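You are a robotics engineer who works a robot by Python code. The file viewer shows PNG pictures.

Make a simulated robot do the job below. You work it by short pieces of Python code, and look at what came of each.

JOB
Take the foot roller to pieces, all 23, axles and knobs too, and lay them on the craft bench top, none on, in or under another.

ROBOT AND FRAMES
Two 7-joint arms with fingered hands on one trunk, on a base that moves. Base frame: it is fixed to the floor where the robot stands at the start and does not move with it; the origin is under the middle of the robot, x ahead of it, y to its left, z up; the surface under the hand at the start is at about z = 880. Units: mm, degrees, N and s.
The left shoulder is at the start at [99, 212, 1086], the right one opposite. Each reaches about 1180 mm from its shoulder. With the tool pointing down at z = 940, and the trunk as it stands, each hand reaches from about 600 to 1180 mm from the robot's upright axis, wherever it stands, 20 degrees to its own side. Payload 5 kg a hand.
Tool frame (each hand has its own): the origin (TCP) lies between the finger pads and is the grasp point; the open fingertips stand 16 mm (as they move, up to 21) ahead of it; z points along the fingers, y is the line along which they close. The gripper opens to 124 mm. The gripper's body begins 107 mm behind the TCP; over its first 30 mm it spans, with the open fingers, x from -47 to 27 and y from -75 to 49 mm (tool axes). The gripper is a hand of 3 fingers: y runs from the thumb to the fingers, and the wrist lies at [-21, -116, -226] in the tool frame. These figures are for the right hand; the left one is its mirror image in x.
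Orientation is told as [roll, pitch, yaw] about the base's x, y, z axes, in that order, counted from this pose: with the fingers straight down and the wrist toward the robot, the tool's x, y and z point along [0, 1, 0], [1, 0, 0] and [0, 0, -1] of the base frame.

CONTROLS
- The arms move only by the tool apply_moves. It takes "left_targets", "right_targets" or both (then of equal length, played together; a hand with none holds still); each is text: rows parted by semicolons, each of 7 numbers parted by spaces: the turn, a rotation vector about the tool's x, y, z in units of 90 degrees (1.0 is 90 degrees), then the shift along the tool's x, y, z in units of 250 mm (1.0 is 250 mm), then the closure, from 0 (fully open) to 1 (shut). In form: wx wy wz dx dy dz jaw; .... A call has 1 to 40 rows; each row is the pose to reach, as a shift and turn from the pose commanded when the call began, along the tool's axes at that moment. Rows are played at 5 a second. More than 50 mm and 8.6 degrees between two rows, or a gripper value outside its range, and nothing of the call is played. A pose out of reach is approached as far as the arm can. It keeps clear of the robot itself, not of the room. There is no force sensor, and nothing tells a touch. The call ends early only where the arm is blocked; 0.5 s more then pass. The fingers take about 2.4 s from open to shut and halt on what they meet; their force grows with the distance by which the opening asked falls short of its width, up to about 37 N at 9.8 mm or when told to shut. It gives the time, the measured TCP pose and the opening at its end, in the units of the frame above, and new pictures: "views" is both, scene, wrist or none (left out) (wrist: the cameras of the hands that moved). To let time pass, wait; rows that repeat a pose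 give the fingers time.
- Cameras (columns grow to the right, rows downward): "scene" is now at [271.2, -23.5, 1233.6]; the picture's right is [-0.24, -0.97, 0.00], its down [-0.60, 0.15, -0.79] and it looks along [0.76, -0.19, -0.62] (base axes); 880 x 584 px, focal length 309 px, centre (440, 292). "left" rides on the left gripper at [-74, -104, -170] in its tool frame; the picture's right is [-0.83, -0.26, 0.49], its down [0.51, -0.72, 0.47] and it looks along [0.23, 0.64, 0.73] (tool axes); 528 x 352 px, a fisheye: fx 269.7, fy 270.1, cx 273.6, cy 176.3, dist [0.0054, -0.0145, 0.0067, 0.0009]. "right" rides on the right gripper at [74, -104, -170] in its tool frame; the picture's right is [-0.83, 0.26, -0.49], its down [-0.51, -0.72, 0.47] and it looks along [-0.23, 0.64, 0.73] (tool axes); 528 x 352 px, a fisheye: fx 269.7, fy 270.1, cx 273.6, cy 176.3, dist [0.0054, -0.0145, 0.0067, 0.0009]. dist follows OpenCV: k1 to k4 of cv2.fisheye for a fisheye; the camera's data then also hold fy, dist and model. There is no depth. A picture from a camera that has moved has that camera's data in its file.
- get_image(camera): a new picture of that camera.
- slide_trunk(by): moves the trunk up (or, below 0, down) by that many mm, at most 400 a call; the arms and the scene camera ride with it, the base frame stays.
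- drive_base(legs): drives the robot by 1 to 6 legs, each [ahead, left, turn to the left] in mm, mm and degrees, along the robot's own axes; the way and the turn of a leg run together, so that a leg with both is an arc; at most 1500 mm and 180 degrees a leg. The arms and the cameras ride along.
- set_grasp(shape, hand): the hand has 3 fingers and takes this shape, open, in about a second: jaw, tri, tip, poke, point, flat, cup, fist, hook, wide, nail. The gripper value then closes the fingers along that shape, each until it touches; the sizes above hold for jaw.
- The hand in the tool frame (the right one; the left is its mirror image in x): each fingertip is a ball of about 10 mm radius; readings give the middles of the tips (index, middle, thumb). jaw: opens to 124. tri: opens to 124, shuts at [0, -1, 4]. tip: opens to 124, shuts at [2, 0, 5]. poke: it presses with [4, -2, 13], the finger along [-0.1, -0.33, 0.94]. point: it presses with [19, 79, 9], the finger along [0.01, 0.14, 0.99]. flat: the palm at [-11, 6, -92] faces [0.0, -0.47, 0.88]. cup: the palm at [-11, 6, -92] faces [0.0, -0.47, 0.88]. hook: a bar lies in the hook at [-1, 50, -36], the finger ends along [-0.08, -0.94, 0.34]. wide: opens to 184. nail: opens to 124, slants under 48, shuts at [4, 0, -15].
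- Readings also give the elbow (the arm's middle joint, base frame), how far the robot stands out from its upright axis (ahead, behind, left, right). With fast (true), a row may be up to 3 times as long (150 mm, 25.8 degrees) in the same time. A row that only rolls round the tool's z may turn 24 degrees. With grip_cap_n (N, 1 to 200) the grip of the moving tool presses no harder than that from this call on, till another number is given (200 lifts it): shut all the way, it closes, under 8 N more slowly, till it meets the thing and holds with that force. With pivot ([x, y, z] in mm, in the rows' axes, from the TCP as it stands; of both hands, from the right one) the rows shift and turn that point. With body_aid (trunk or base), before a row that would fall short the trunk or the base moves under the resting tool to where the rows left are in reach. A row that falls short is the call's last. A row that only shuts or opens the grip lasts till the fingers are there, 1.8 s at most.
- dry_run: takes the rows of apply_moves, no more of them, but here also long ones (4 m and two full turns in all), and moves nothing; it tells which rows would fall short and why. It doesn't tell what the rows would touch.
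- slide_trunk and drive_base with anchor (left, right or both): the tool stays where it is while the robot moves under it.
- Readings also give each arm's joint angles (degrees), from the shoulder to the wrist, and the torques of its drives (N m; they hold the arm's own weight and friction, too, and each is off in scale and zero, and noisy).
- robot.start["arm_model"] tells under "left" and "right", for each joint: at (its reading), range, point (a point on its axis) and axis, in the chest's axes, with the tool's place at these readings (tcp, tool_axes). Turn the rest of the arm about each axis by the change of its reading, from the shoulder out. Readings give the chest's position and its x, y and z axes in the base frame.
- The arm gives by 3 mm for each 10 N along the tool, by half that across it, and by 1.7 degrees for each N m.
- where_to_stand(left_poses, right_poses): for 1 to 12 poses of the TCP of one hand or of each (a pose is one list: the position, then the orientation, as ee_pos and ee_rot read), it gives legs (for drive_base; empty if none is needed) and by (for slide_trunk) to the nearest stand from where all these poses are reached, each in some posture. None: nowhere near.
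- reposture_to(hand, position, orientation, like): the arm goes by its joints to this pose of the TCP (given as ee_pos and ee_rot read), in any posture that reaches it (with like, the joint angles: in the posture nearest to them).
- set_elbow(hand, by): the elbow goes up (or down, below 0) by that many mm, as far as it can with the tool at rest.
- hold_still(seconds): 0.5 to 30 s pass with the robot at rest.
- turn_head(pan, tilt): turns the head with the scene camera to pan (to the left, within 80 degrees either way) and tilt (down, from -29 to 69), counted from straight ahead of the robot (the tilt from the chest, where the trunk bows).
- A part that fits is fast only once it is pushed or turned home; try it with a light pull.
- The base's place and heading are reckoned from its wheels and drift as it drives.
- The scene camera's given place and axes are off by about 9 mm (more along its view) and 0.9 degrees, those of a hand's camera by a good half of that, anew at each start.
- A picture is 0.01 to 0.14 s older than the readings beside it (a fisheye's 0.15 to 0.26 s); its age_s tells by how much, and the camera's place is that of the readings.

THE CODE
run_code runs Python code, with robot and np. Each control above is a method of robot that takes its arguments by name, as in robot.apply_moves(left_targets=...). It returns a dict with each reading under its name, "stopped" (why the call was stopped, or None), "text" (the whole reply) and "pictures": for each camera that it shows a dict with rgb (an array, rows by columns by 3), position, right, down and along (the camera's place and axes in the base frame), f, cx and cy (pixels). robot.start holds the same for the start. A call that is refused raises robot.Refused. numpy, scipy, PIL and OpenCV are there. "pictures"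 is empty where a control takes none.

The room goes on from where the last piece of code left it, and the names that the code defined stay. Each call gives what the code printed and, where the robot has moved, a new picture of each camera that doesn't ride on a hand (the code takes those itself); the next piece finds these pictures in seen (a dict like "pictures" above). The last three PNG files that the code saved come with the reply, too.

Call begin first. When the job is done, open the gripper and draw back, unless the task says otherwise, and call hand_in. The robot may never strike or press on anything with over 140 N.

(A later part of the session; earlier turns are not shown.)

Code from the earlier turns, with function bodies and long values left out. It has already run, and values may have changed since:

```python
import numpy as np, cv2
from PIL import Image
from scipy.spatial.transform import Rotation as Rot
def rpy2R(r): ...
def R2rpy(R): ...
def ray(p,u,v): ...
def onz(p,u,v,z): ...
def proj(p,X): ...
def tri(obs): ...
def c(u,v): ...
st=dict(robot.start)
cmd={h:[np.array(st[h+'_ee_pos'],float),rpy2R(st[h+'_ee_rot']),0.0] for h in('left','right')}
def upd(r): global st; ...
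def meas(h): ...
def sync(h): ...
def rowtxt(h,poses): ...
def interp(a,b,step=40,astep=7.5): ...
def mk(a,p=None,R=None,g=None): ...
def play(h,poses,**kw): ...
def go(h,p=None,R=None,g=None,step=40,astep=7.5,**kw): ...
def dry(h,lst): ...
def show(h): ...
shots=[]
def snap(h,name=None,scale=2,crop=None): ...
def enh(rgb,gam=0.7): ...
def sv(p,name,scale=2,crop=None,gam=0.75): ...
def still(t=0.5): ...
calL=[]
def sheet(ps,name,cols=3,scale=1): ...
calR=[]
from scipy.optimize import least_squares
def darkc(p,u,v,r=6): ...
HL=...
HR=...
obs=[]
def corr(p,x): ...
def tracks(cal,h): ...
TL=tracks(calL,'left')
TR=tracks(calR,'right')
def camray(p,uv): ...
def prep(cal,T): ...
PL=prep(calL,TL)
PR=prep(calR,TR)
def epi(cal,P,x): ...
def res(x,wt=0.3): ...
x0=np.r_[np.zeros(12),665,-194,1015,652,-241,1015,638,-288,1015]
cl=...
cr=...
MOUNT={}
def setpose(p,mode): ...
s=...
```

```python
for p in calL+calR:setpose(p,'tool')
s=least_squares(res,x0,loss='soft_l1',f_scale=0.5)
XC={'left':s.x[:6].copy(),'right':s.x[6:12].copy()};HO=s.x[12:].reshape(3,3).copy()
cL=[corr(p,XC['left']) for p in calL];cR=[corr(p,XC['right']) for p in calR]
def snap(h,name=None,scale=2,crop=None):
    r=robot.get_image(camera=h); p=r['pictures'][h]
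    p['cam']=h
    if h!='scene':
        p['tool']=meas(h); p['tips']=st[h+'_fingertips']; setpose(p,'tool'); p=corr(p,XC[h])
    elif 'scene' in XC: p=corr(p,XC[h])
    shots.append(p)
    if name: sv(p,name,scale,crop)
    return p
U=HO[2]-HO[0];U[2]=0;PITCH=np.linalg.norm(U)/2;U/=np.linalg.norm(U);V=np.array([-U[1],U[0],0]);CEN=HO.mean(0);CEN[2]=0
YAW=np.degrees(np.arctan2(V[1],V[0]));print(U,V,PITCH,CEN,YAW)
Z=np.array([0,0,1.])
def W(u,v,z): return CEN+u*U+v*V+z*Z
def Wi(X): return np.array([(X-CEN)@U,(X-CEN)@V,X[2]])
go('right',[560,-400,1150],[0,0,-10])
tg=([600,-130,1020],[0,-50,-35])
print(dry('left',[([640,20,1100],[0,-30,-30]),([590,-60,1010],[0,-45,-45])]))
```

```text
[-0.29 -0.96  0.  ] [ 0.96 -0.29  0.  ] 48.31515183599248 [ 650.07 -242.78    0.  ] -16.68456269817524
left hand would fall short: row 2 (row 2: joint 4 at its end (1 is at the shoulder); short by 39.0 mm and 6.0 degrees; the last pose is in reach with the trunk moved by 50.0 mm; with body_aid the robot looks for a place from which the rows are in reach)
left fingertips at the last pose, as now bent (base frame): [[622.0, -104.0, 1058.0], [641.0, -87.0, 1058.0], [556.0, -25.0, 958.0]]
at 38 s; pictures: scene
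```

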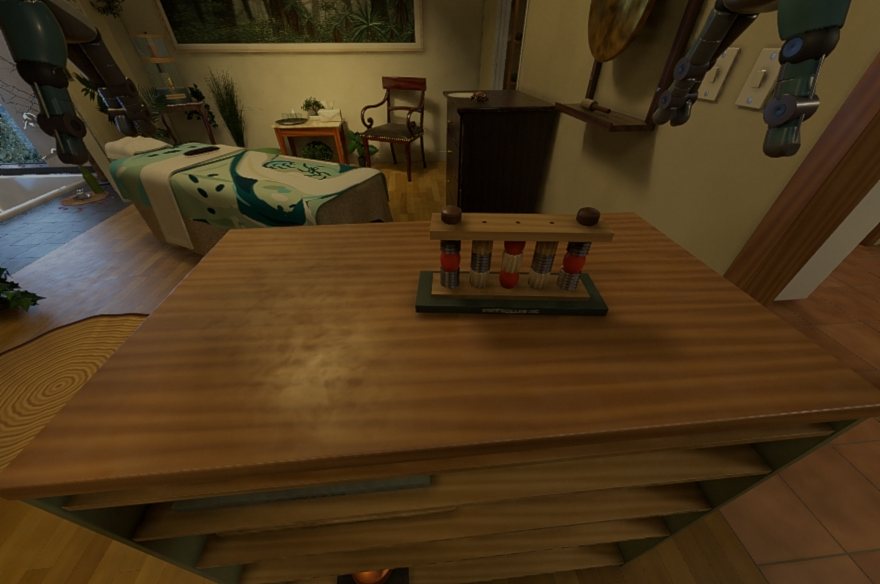

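```python
def pv(p,X,name=None,f=900,size=(1000,700),pts=(),lines=(),gam=0.75):
    "virtual pinhole view, upright, looking at X"
    o=np.array(p['position'],float);a=np.array(X,float)-o;a/=np.linalg.norm(a)
    r=np.cross(a,Z) if abs(a[2])<0.97 else np.cross(a,-V)*-1
    r/=np.linalg.norm(r);d=np.cross(a,r)
    q=dict(position=o,right=r,down=d,along=a,f=f,cx=size[0]/2,cy=size[1]/2)
    uu,vv=np.meshgrid(np.arange(size[0]),np.arange(size[1]))
    D=(uu.ravel()[:,None]-q['cx'])/f*r+(vv.ravel()[:,None]-q['cy'])/f*d+a
    m=proj(p,o+D*100).astype(np.float32).reshape(size[1],size[0],2)
    q['rgb']=cv2.remap(p['rgb'],m[...,0],m[...,1],cv2.INTER_CUBIC)
    im=enh(q['rgb'],gam).copy()
    for P in pts:
        u,v=proj(q,P)[0];cv2.drawMarker(im,(int(round(u)),int(round(v))),(0,255,255),cv2.MARKER_CROSS,9,1)
    for Ls in lines:
        cv2.polylines(im,[np.round(proj(q,Ls)*16).astype(np.int32)],False,(0,255,0),1,cv2.LINE_AA,4)
    q['im']=im
    if name: Image.fromarray(im).save(name)
    return q
q1=pv(cL[3],W(0,0,965),'a.png',f=1100,size=(1200,900))
q2=pv(cR[4],W(0,0,965),'b.png',f=1100,size=(1200,900))
q3=pv(cR[0],W(0,0,965),'c.png',f=1300,size=(1200,900))
```

```text
at 38 s; pictures: a.png, b.png, c.png
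```

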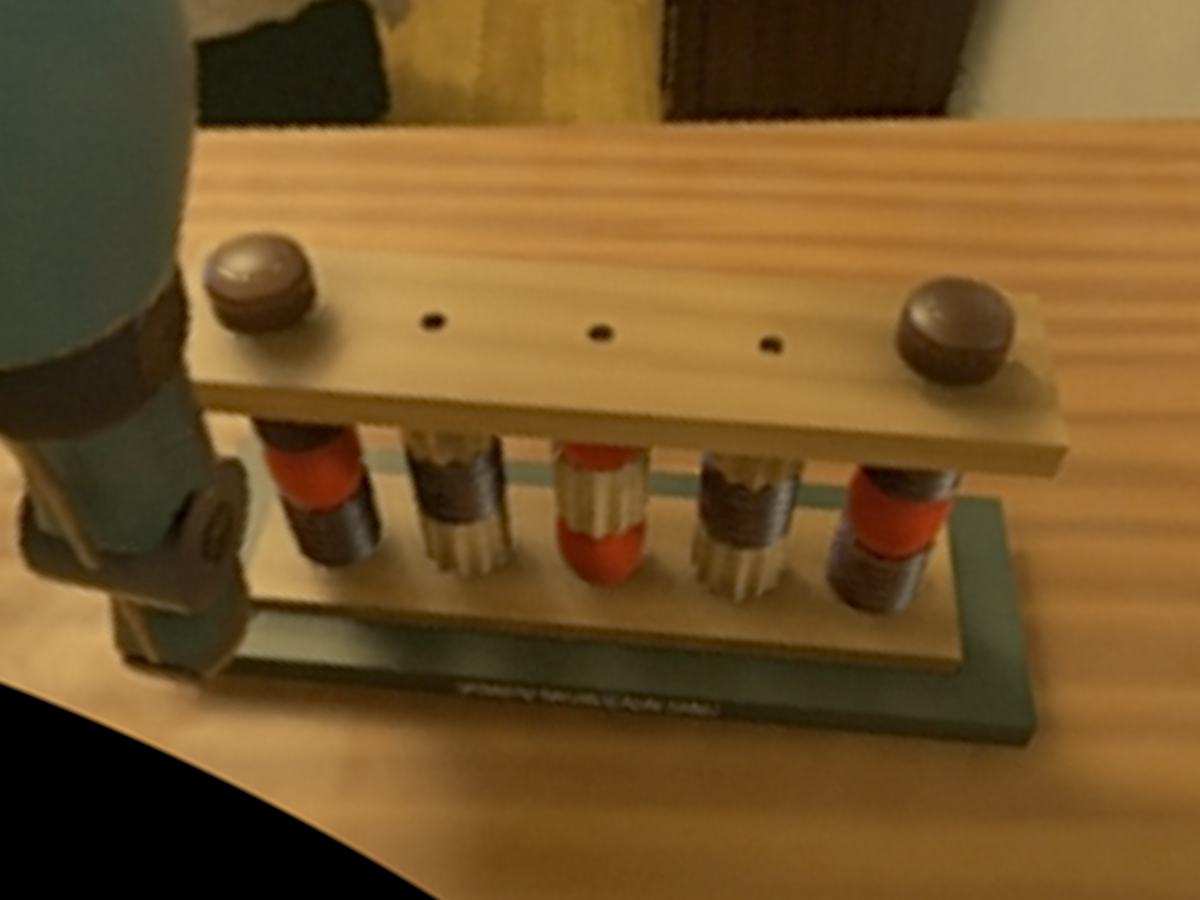

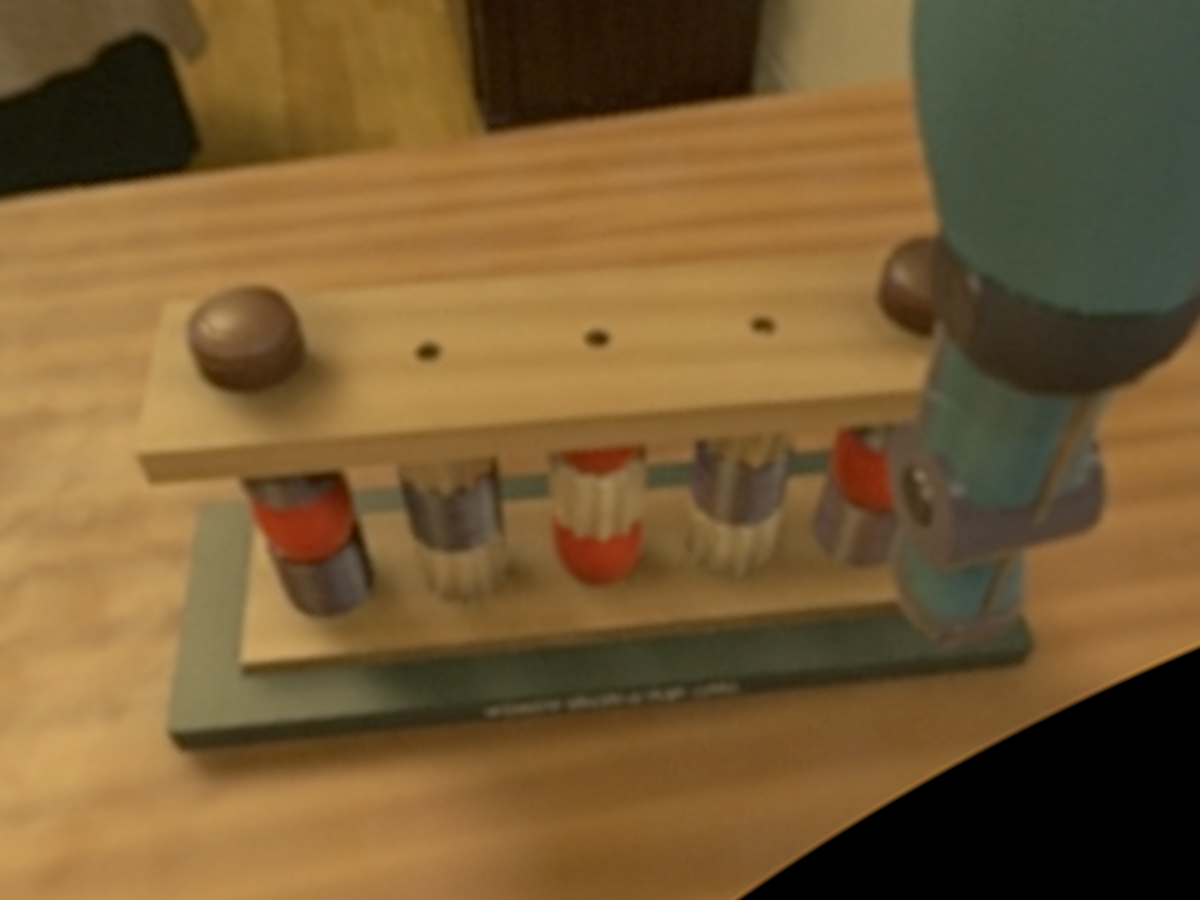

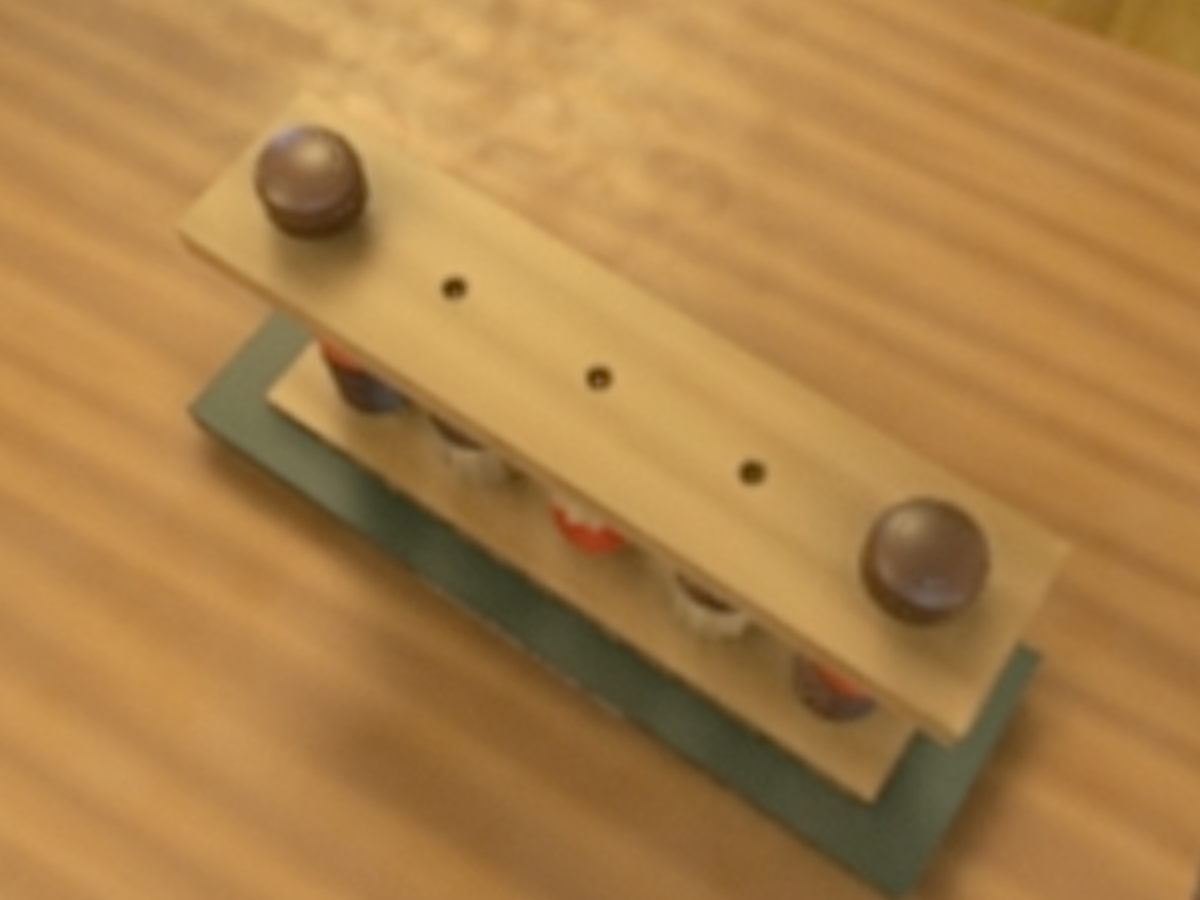

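```python
np.set_printoptions(precision=1)
for n,o in dict(railFR=[(q1,1067,447),(q3,966,727)],railFL=[(q2,137,455),(q3,180,228)],railBR=[(q1,1040,293),(q3,1072,546)],botFL=[(q2,240,664),(q3,266,396)],botFR=[(q1,962,662),(q3,875,797)],stFL=[(q2,167,733),(q3,188,410)],stFR=[(q1,1037,730),(q3,908,893)],kL=[(q1,261,283),(q2,247,338),(q3,311,182)],kR=[(q1,956,331),(q3,926,560)]).items():
    X,e=tri(o);print(n,Wi(X),e)
def onv(q,u,v,vv):
    o,d=ray(q,u,v);t=((W(0,vv,0)-o)@V)/(d@V);return Wi(o+t*d)
print('rail bottom',onv(q1,1056,475,-28),onv(q2,151,482,-28))
print('stand bottom',onv(q1,1028,745,-49),onv(q2,181,749,-49))
print('knob dia',onv(q1,897,335,0),onv(q1,1015,327,0))
print('roller',onv(q1,555,490,0),onv(q1,650,490,0),onv(q1,600,471,-14),onv(q1,600,536,-14),onv(q1,600,587,-10))
print('roller5',onv(q1,900,501,-14),onv(q1,895,558,-12),onv(q1,880,613,-14))
S=snap('scene')
q4=pv(S,W(0,0,965),'a.png',f=2000,size=(1400,900),pts=[W(u*PITCH,0,1016) for u in range(-2,3)],gam=0.6)
```

```text
railFR [ 125.7  -26.4 1014.3] [0.3 0.3]
railFL [-125.3  -28.5 1013.2] [0.2 0.2]
railBR [ 124.9   26.8 1019.9] [0.2 0.2]
botFL [-126.1  -30.   902.9] [0. 0.]
botFR [126.7 -26.7 899.6] [0.9 0.9]
stFL [-150.2  -48.7  894.5] [0.1 0.1]
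stFR [151.5 -44.9 891.1] [1.3 1.3]
kL [ -95.9   -1.2 1027.3] [0.7 0.6 0.1]
kR [  96.4   -0.7 1028.4] [0. 0.]
rail bottom [ 126.   -28.  1004.2] [-125.7  -28.  1001.2]
stand bottom [150.6 -49.  886.1] [-149.2  -49.   882.3]
knob dia [  81.5    0.  1024.7] [ 111.3    0.  1030.8]
roller [-15.2  -0.  941.8] [ 16.7  -0.  946.2] [  1.5 -14.  972. ] [  1.5 -14.  937.3] [  1.  -10.  899.5]
roller5 [ 92.9 -14.  969.3] [ 98.3 -12.  936.2] [ 99.4 -14.  905.1]
at 38 s; pictures: a.png
```

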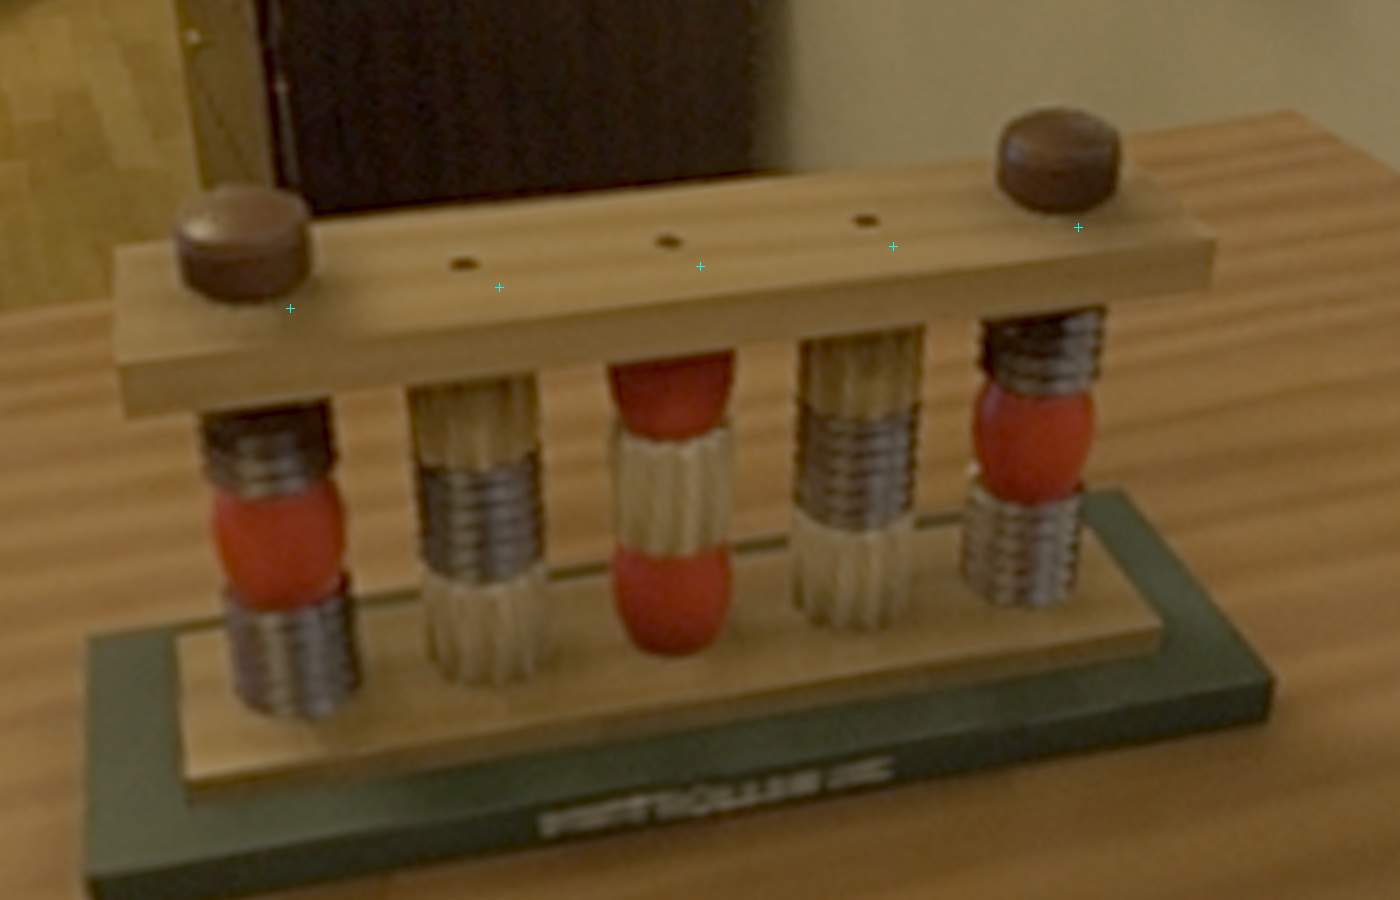

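```python
def grasp(h,shape):
    r=robot.set_grasp(shape=shape,hand=h);upd(r);cmd[h][2]=0.0
def grip(h,g,n=1,**kw):
    a=mk(cmd[h],g=g);return play(h,[a]*n,**kw)
TAB={};ims=[]
for sh in('tri','tip','jaw'):
    grasp('right',sh);TAB[sh]=[]
    for g in(0.4,0.55,0.65,0.75,0.85,0.95,1.0):
        grip('right',g);TAB[sh].append((g,st['right_finger_gap'],st['right_fingertips']));print(sh,TAB[sh][-1])
        if g==0.75: still();ims.append(snap('right'));ims.append(dict(rgb=snap('scene')['rgb'][:176,616:].repeat(2,0).repeat(2,1)))
sheet(ims,'a.png',cols=2,scale=1.3);show('right')
```

```text
tri (0.4, 73.3, [[11.7, 46.4, 4.5], [-13.0, 46.3, 5.0], [0.0, -47.4, 3.7]])
tri (0.55, 51.4, [[12.0, 35.3, 5.0], [-12.7, 36.1, 4.0], [-0.4, -32.4, 3.5]])
tri (0.65, 43.3, [[12.4, 30.3, 3.7], [-13.4, 30.6, 4.1], [0.3, -30.5, 3.5]])
tri (0.75, 32.3, [[12.1, 25.0, 5.6], [-13.2, 25.4, 4.4], [-0.4, -26.4, 3.5]])
tri (0.85, 18.5, [[12.4, 18.1, 5.0], [-11.7, 17.7, 5.0], [0.3, -19.8, 3.4]])
tri (0.95, 6.1, [[11.6, 13.3, 5.7], [-12.0, 11.5, 3.4], [-0.7, -13.9, 3.2]])
tri (1.0, 0.1, [[12.3, 6.2, 4.3], [-13.6, 5.0, 4.2], [0.1, -2.9, 1.6]])
tip (0.4, 75.0, [[0.4, 46.3, 4.9], [-12.3, -4.0, -56.9], [-0.3, -49.5, 4.4]])
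tip (0.55, 54.6, [[-0.2, 35.2, 5.3], [-12.9, -5.7, -56.8], [0.3, -37.7, 4.0]])
tip (0.65, 39.8, [[0.9, 26.8, 3.8], [-12.5, -3.9, -57.7], [0.2, -27.9, 2.8]])
tip (0.75, 32.2, [[1.1, 24.5, 4.9], [-12.8, -4.3, -57.5], [0.7, -24.7, 3.0]])
tip (0.85, 16.4, [[1.8, 16.9, 5.4], [-13.2, -3.9, -56.9], [0.0, -18.0, 3.5]])
tip (0.95, 6.5, [[3.8, 6.1, 3.1], [-13.0, -4.1, -61.6], [0.6, -10.0, 1.7]])
tip (1.0, 0.0, [[3.2, 5.3, 5.3], [-12.7, -4.8, -59.8], [-0.8, -7.2, 3.4]])
jaw (0.4, 73.6, [[8.0, 48.3, 4.8], [-15.5, 46.3, 5.2], [0.0, -47.1, 4.4]])
jaw (0.55, 55.1, [[9.7, 36.3, 4.6], [-15.0, 37.5, 5.2], [-0.7, -40.0, 4.0]])
jaw (0.65, 40.0, [[8.8, 29.9, 5.2], [-15.3, 30.8, 5.7], [0.0, -31.1, 4.6]])
jaw (0.75, 26.8, [[8.5, 23.5, 4.0], [-14.9, 25.1, 5.0], [0.3, -25.6, 3.8]])
jaw (0.85, 19.9, [[8.3, 19.3, 5.1], [-14.9, 19.5, 5.3], [-0.3, -19.9, 3.3]])
jaw (0.95, 8.6, [[8.0, 11.0, 3.3], [-14.1, 11.9, 4.8], [-0.1, -12.6, 2.2]])
jaw (1.0, 0.2, [[8.9, 5.4, 4.8], [-15.6, 3.4, 2.8], [-0.5, -3.6, 1.7]])
right t 67.5 pos [559.6, -399.1, 1150.7] rot [0.2, 0.1, -9.9] gap 0.2 err [-0.4  0.9  0.7] q [36.4, 104.1, 36.4, 124.4, 94.4, -86.4, 50.7] elb [132.1, -670.4, 1210.9]
at 68 s; pictures: scene, a.png
```

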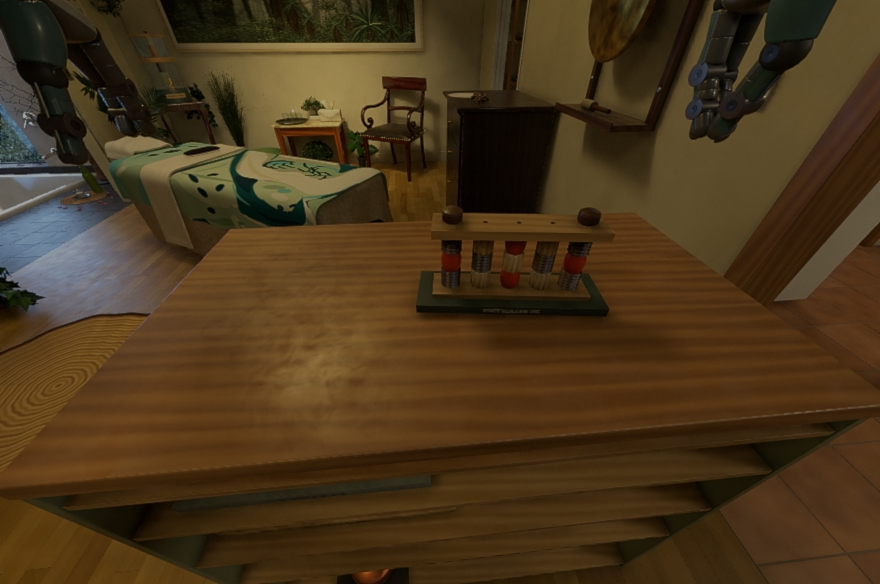

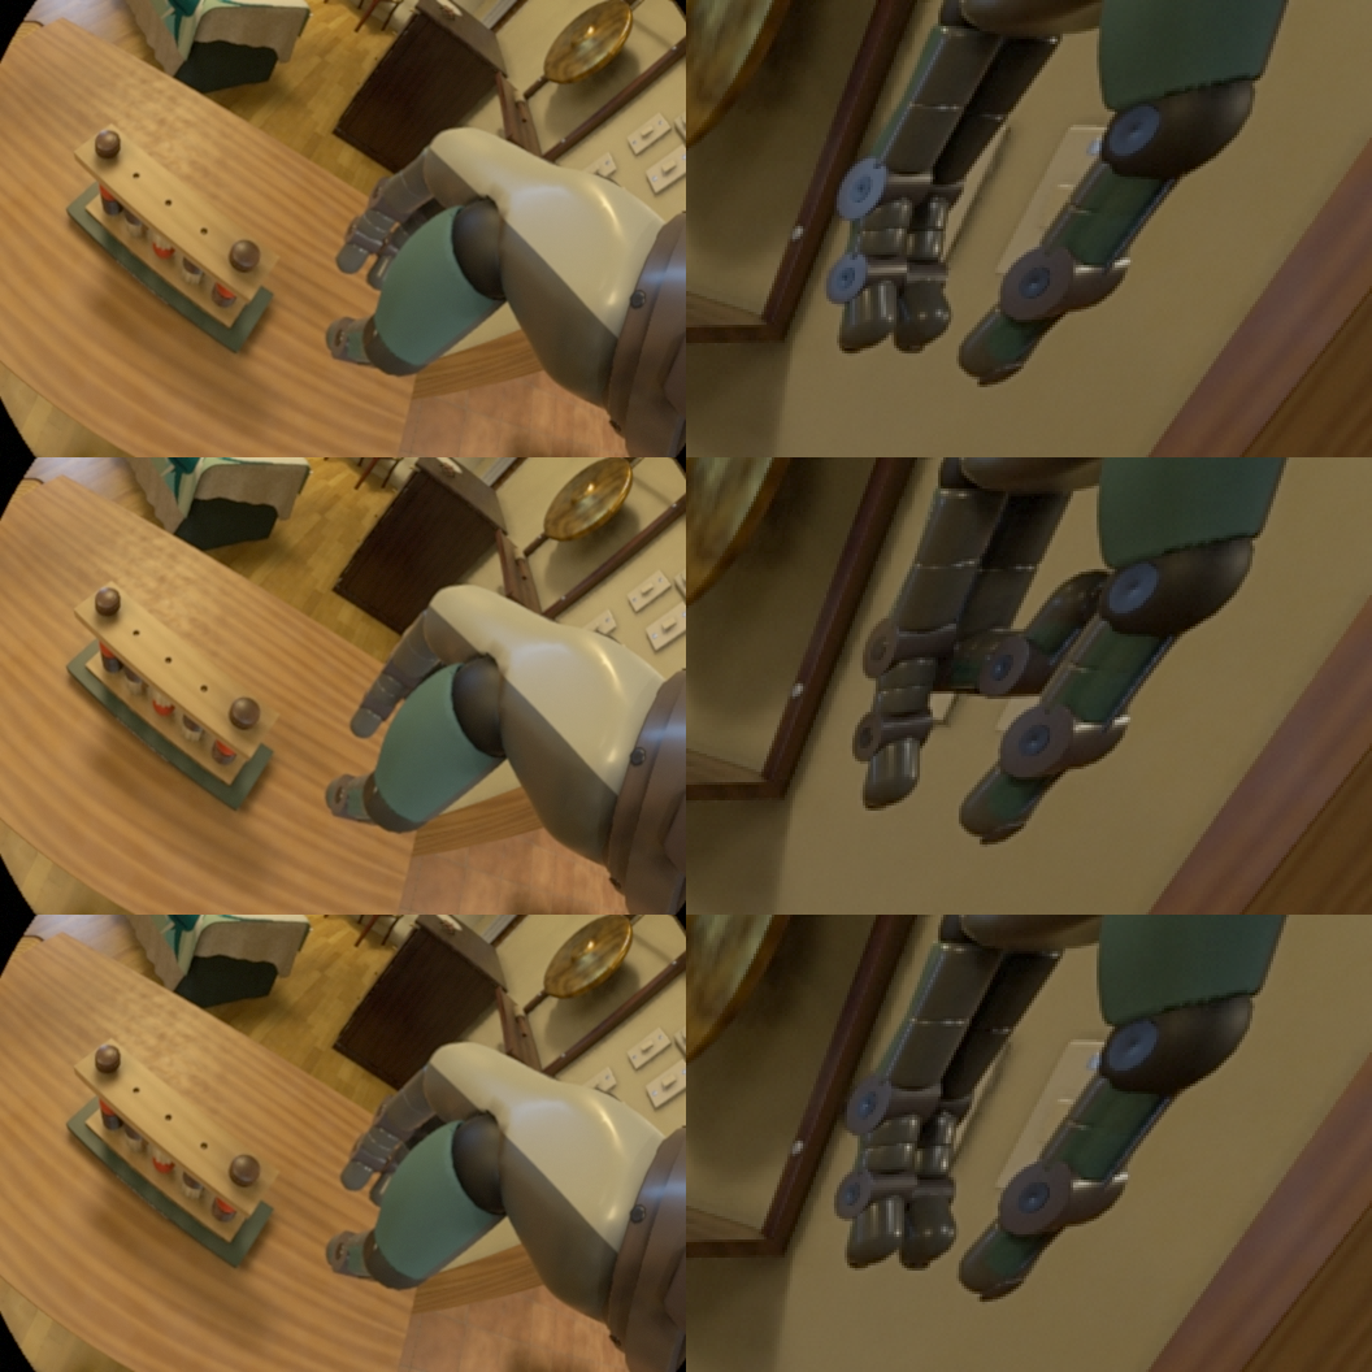

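```python
grasp('right','tri');grip('right',0.55)
RY=rpy2R([0,0,YAW])
def Rj(tx=0,ty=0,yaw=0): return Rot.from_euler('z',YAW+yaw,degrees=True).as_matrix()@rpy2R([tx,ty,0])
pl=([760,40,1000],[0,-20,-65])
print(dry('left',[pl]))
print(dry('right',[(W(2*PITCH,-1.5,1090),RY),(W(2*PITCH,-1.5,1033),RY)]))
if 'every row' in dry('left',[pl]):
    go('left',*pl)
go('right',W(2*PITCH,-1.5,1090),RY,step=30)
go('right',W(2*PITCH,-1.5,1060),RY,step=10);still();show('right');show('left')
l=snap('left','a.png');r_=snap('right')
def tipsW(h):
    t,R=meas(h);return [t+R@np.array(x) for x in st[h+'_fingertips']]
pv(r_,W(2*PITCH,0,1040),'b.png',f=1100,size=(800,600),pts=tipsW('right')+[W(2*PITCH,0,1037)]);
pv(l,W(2*PITCH,0,1040),'c.png',f=1800,size=(800,600),pts=tipsW('right')+[W(2*PITCH,0,1037)]);
```

```text
every row is in reach
left fingertips at the last pose, as now bent (base frame): [[782.0, -25.0, 1021.0], [805.0, -16.0, 1020.0], [733.0, 101.0, 974.0]]
every row is in reach
right fingertips at the last pose, as now bent (base frame): [[660.0, -333.0, 1029.0], [653.0, -356.0, 1029.0], [584.0, -323.0, 1030.0]]
right t 77.2 pos [621.0, -334.1, 1061.1] rot [0.2, 0.0, -16.5] gap 55.5 err [0.1 0.8 1.1] q [21.5, 115.7, 34.8, 128.4, 85.4, -73.5, 71.4] elb [189.7, -634.9, 1287.4]
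left t 77.2 pos [761.1, 39.6, 999.2] rot [0.1, -20.1, -65.0] gap 123.6 err [ 1.1 -0.4 -0.8] q [122.0, 49.8, -72.2, 106.6, 100.6, -48.1, -11.0] elb [437.7, 554.5, 1058.1]
at 77 s; pictures: scene, a.png, b.png, c.png
```

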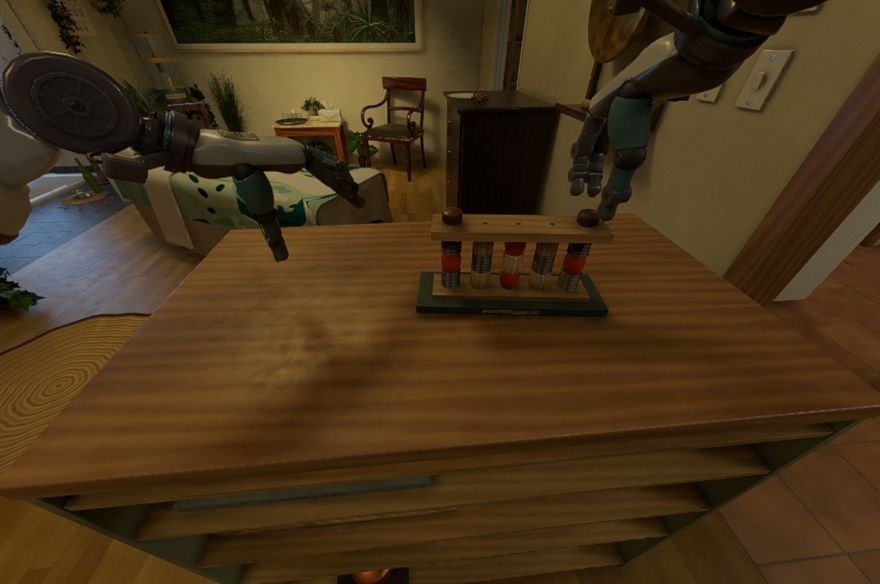

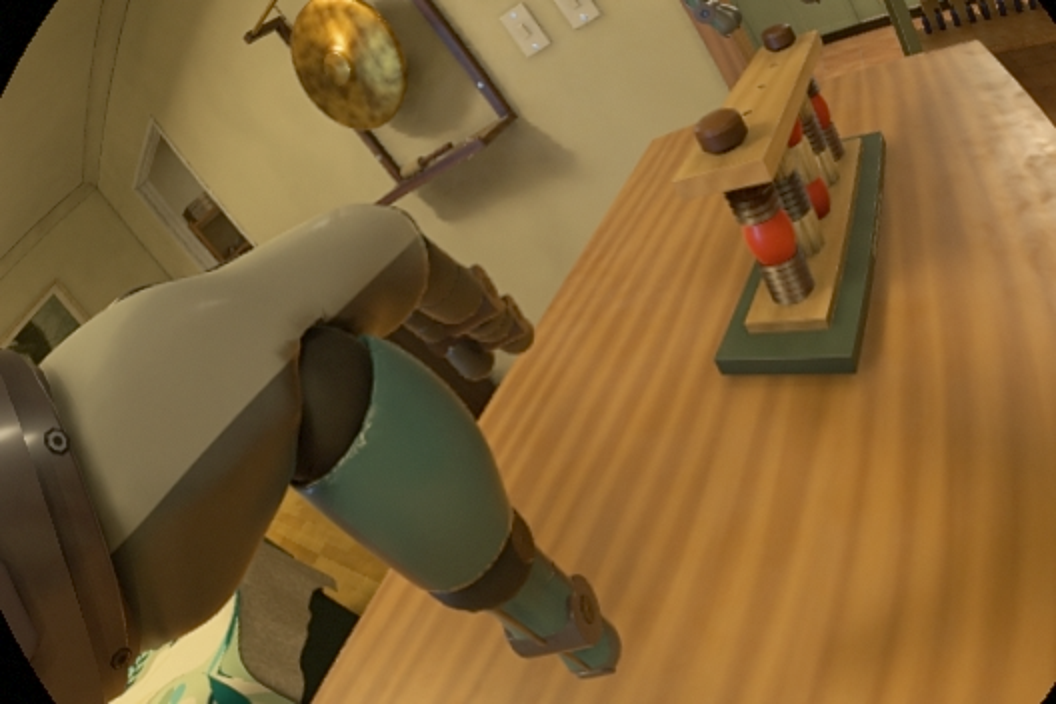

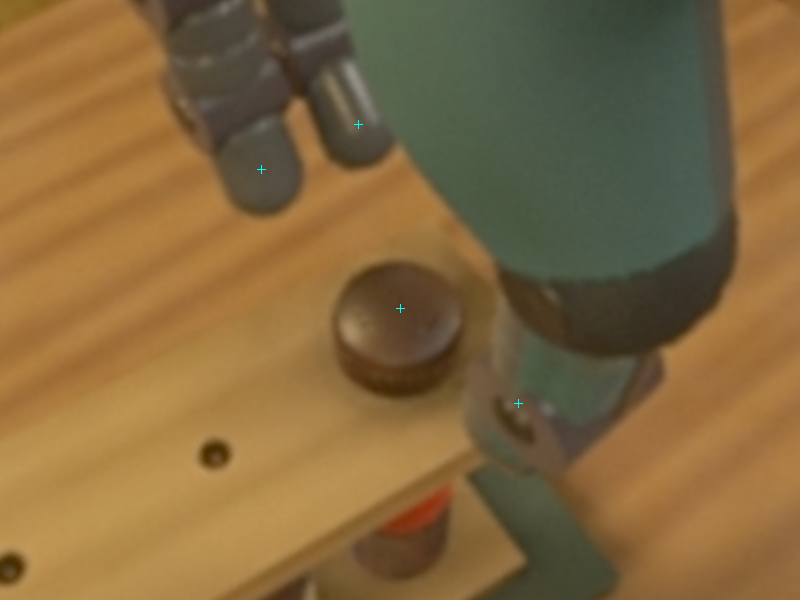

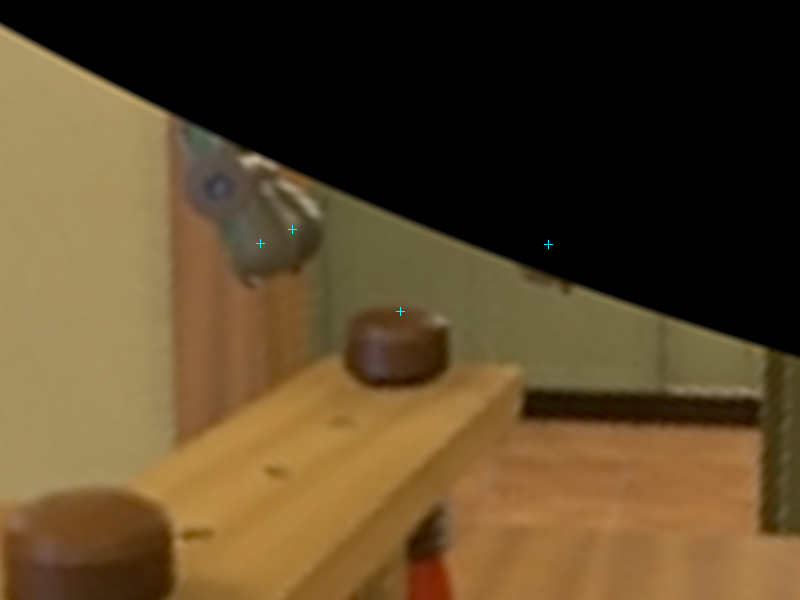

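```python
pl=([760,10,1040],[0,-38,-65])
t=dry('left',[pl]);print(t)
if 'every row' in t: go('left',*pl)
go('right',W(2*PITCH,-1.5,1032.5),RY,step=8)
still();show('right')
def look(X,fl=1800,fr=1100,pts=(),tips=True,name='a.png',scene=False):
    l=snap('left');r_=snap('right');P=(tipsW('right') if tips else [])+list(pts)
    ims=[pv(l,X,f=fl,size=(700,600),pts=P)['im'],pv(r_,X,f=fr,size=(700,600),pts=P)['im']]
    if scene: ims.append(pv(snap('scene'),X,f=fl,size=(600,600),gam=0.6)['im'])
    Image.fromarray(np.hstack(ims)).save(name);return l,r_
look(W(2*PITCH,0,1030))
grip('right',1.0,3,grip_cap_n=15);still();show('right');print(st['right_fingertips'],st['right_joint torques'])
look(W(2*PITCH,0,1030),name='b.png');
```

```text
every row is in reach
left fingertips at the last pose, as now bent (base frame): [[778.0, -46.0, 1081.0], [801.0, -37.0, 1081.0], [737.0, 61.0, 994.0]]
right t 80.0 pos [620.2, -333.7, 1031.6] rot [0.2, 0.0, -16.5] gap 55.5 err [-0.7  1.2 -0.9] q [19.9, 115.0, 33.2, 130.0, 82.1, -72.0, 73.5] elb [192.4, -636.9, 1274.4]
right t 82.8 pos [620.0, -333.7, 1031.9] rot [0.2, -0.1, -16.7] gap 31.4 err [-0.9  1.2 -0.6] q [19.9, 115.0, 33.2, 130.1, 81.9, -72.1, 73.8] elb [189.4, -636.2, 1274.4]
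[[12.0, 30.4, 5.7], [-12.8, 24.7, 2.7], [-0.4, -20.7, 3.1]] [17.02, 15.77, 11.57, -6.64, -1.37, 0.25, -0.2]
at 83 s; pictures: scene, a.png, b.png
```

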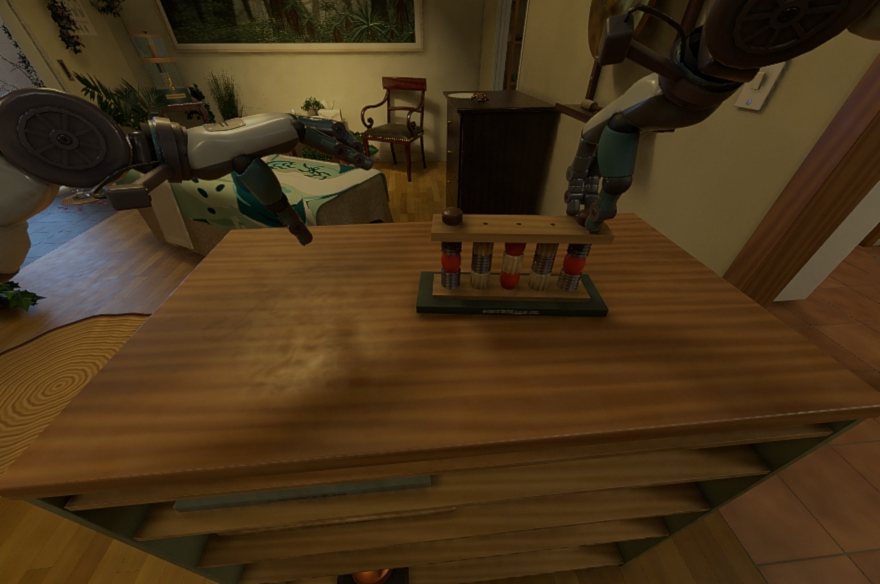

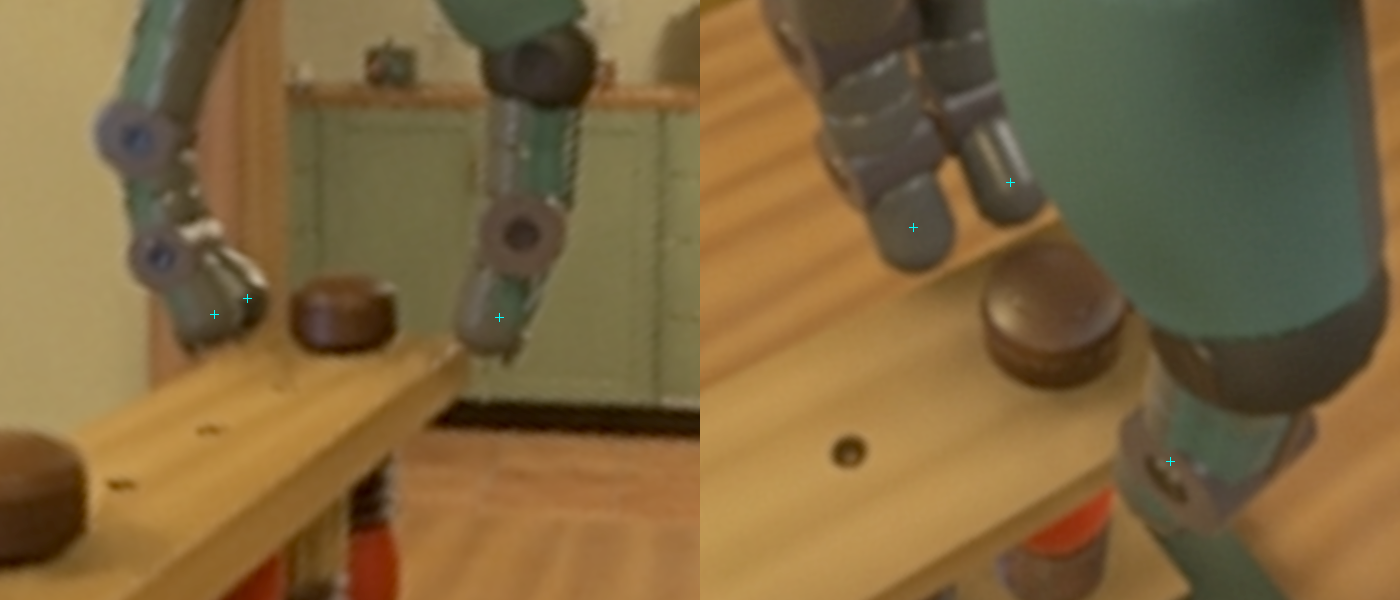

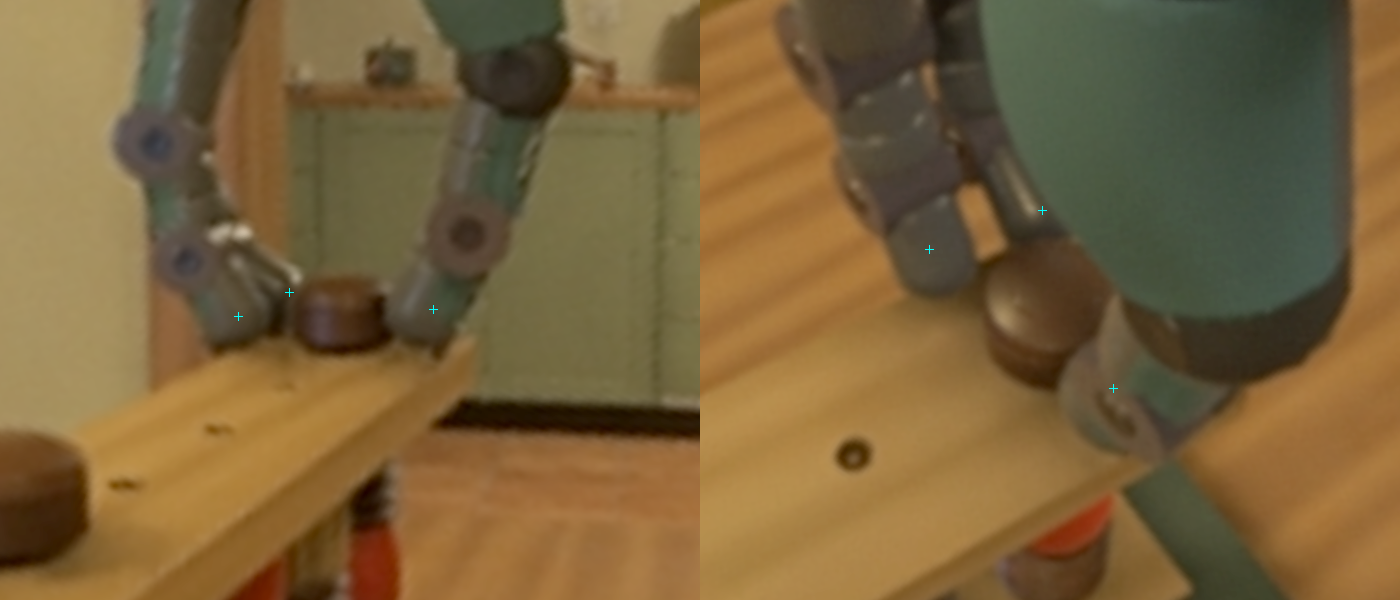

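```python
grip('right',0.58,2)
go('right',W(2*PITCH+0.7,-1.5,1035.5),RY,step=8);still()
grip('right',1.0,3,grip_cap_n=15);still();show('right');print(st['right_fingertips'],st['right_joint torques'])
look(W(2*PITCH,0,1030),name='b.png');
```

```text
right t 88.6 pos [621.5, -334.2, 1036.8] rot [0.2, 0.0, -16.6] gap 21.3 err [0.8 1.4 1.3] q [20.1, 115.0, 33.3, 129.7, 82.5, -72.2, 73.1] elb [192.7, -640.3, 1278.1]
[[11.9, 19.3, 5.4], [-12.6, 21.0, 4.7], [-0.3, -19.8, 2.4]] [17.02, 15.94, 11.4, -6.89, -1.24, 0.07, -0.2]
at 89 s; pictures: scene, b.png
```

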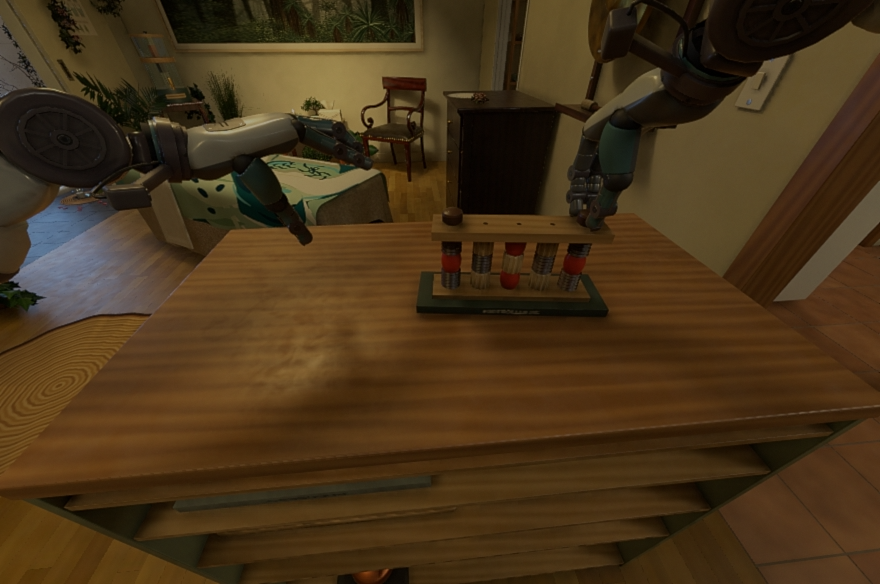

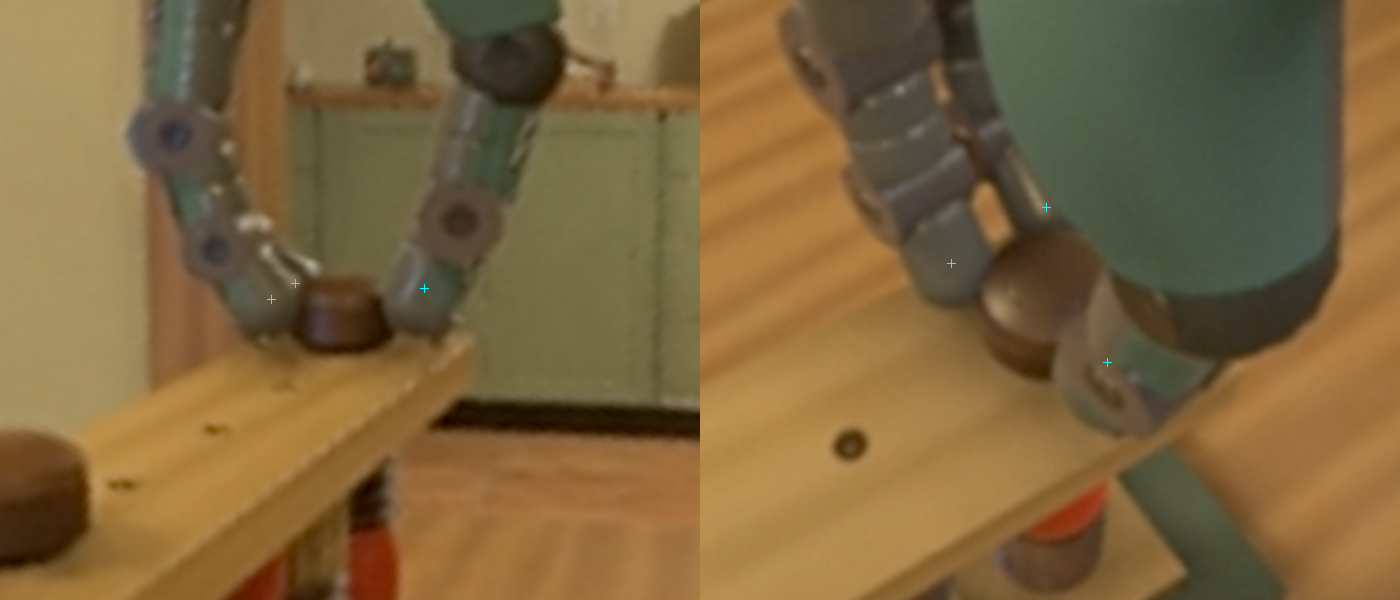

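```python
def up(h,dz,step=2,**kw): return go(h,cmd[h][0]+Z*dz,step=step,**kw)
for i in range(2):
    up('right',2,1);still();show('right');print(st['right_fingertips'],st['right_joint torques'])
look(W(2*PITCH,0,1030),name='b.png',scene=True);
```

```text
right t 89.6 pos [622.4, -335.0, 1036.8] rot [0.2, 0.0, -16.6] gap 19.4 err [ 1.7  0.6 -0.7] q [20.3, 114.9, 33.3, 129.7, 82.6, -72.2, 73.0] elb [190.4, -635.9, 1278.4]
[[12.8, 18.4, 4.6], [-12.6, 21.0, 4.7], [-0.3, -19.8, 2.4]] [17.5, 15.44, 11.83, -7.18, -1.56, 0.1, -0.15]
right t 90.8 pos [620.9, -334.4, 1037.9] rot [0.2, 0.0, -16.6] gap 19.1 err [ 0.2  1.2 -1.6] q [20.1, 114.7, 34.1, 129.5, 82.8, -72.8, 72.8] elb [191.6, -638.6, 1273.3]
[[12.8, 18.4, 4.6], [-12.6, 21.0, 4.7], [-0.3, -19.8, 2.4]] [18.78, 16.15, 12.85, -7.8, -1.7, 0.53, -0.1]
at 91 s; pictures: scene, b.png
```

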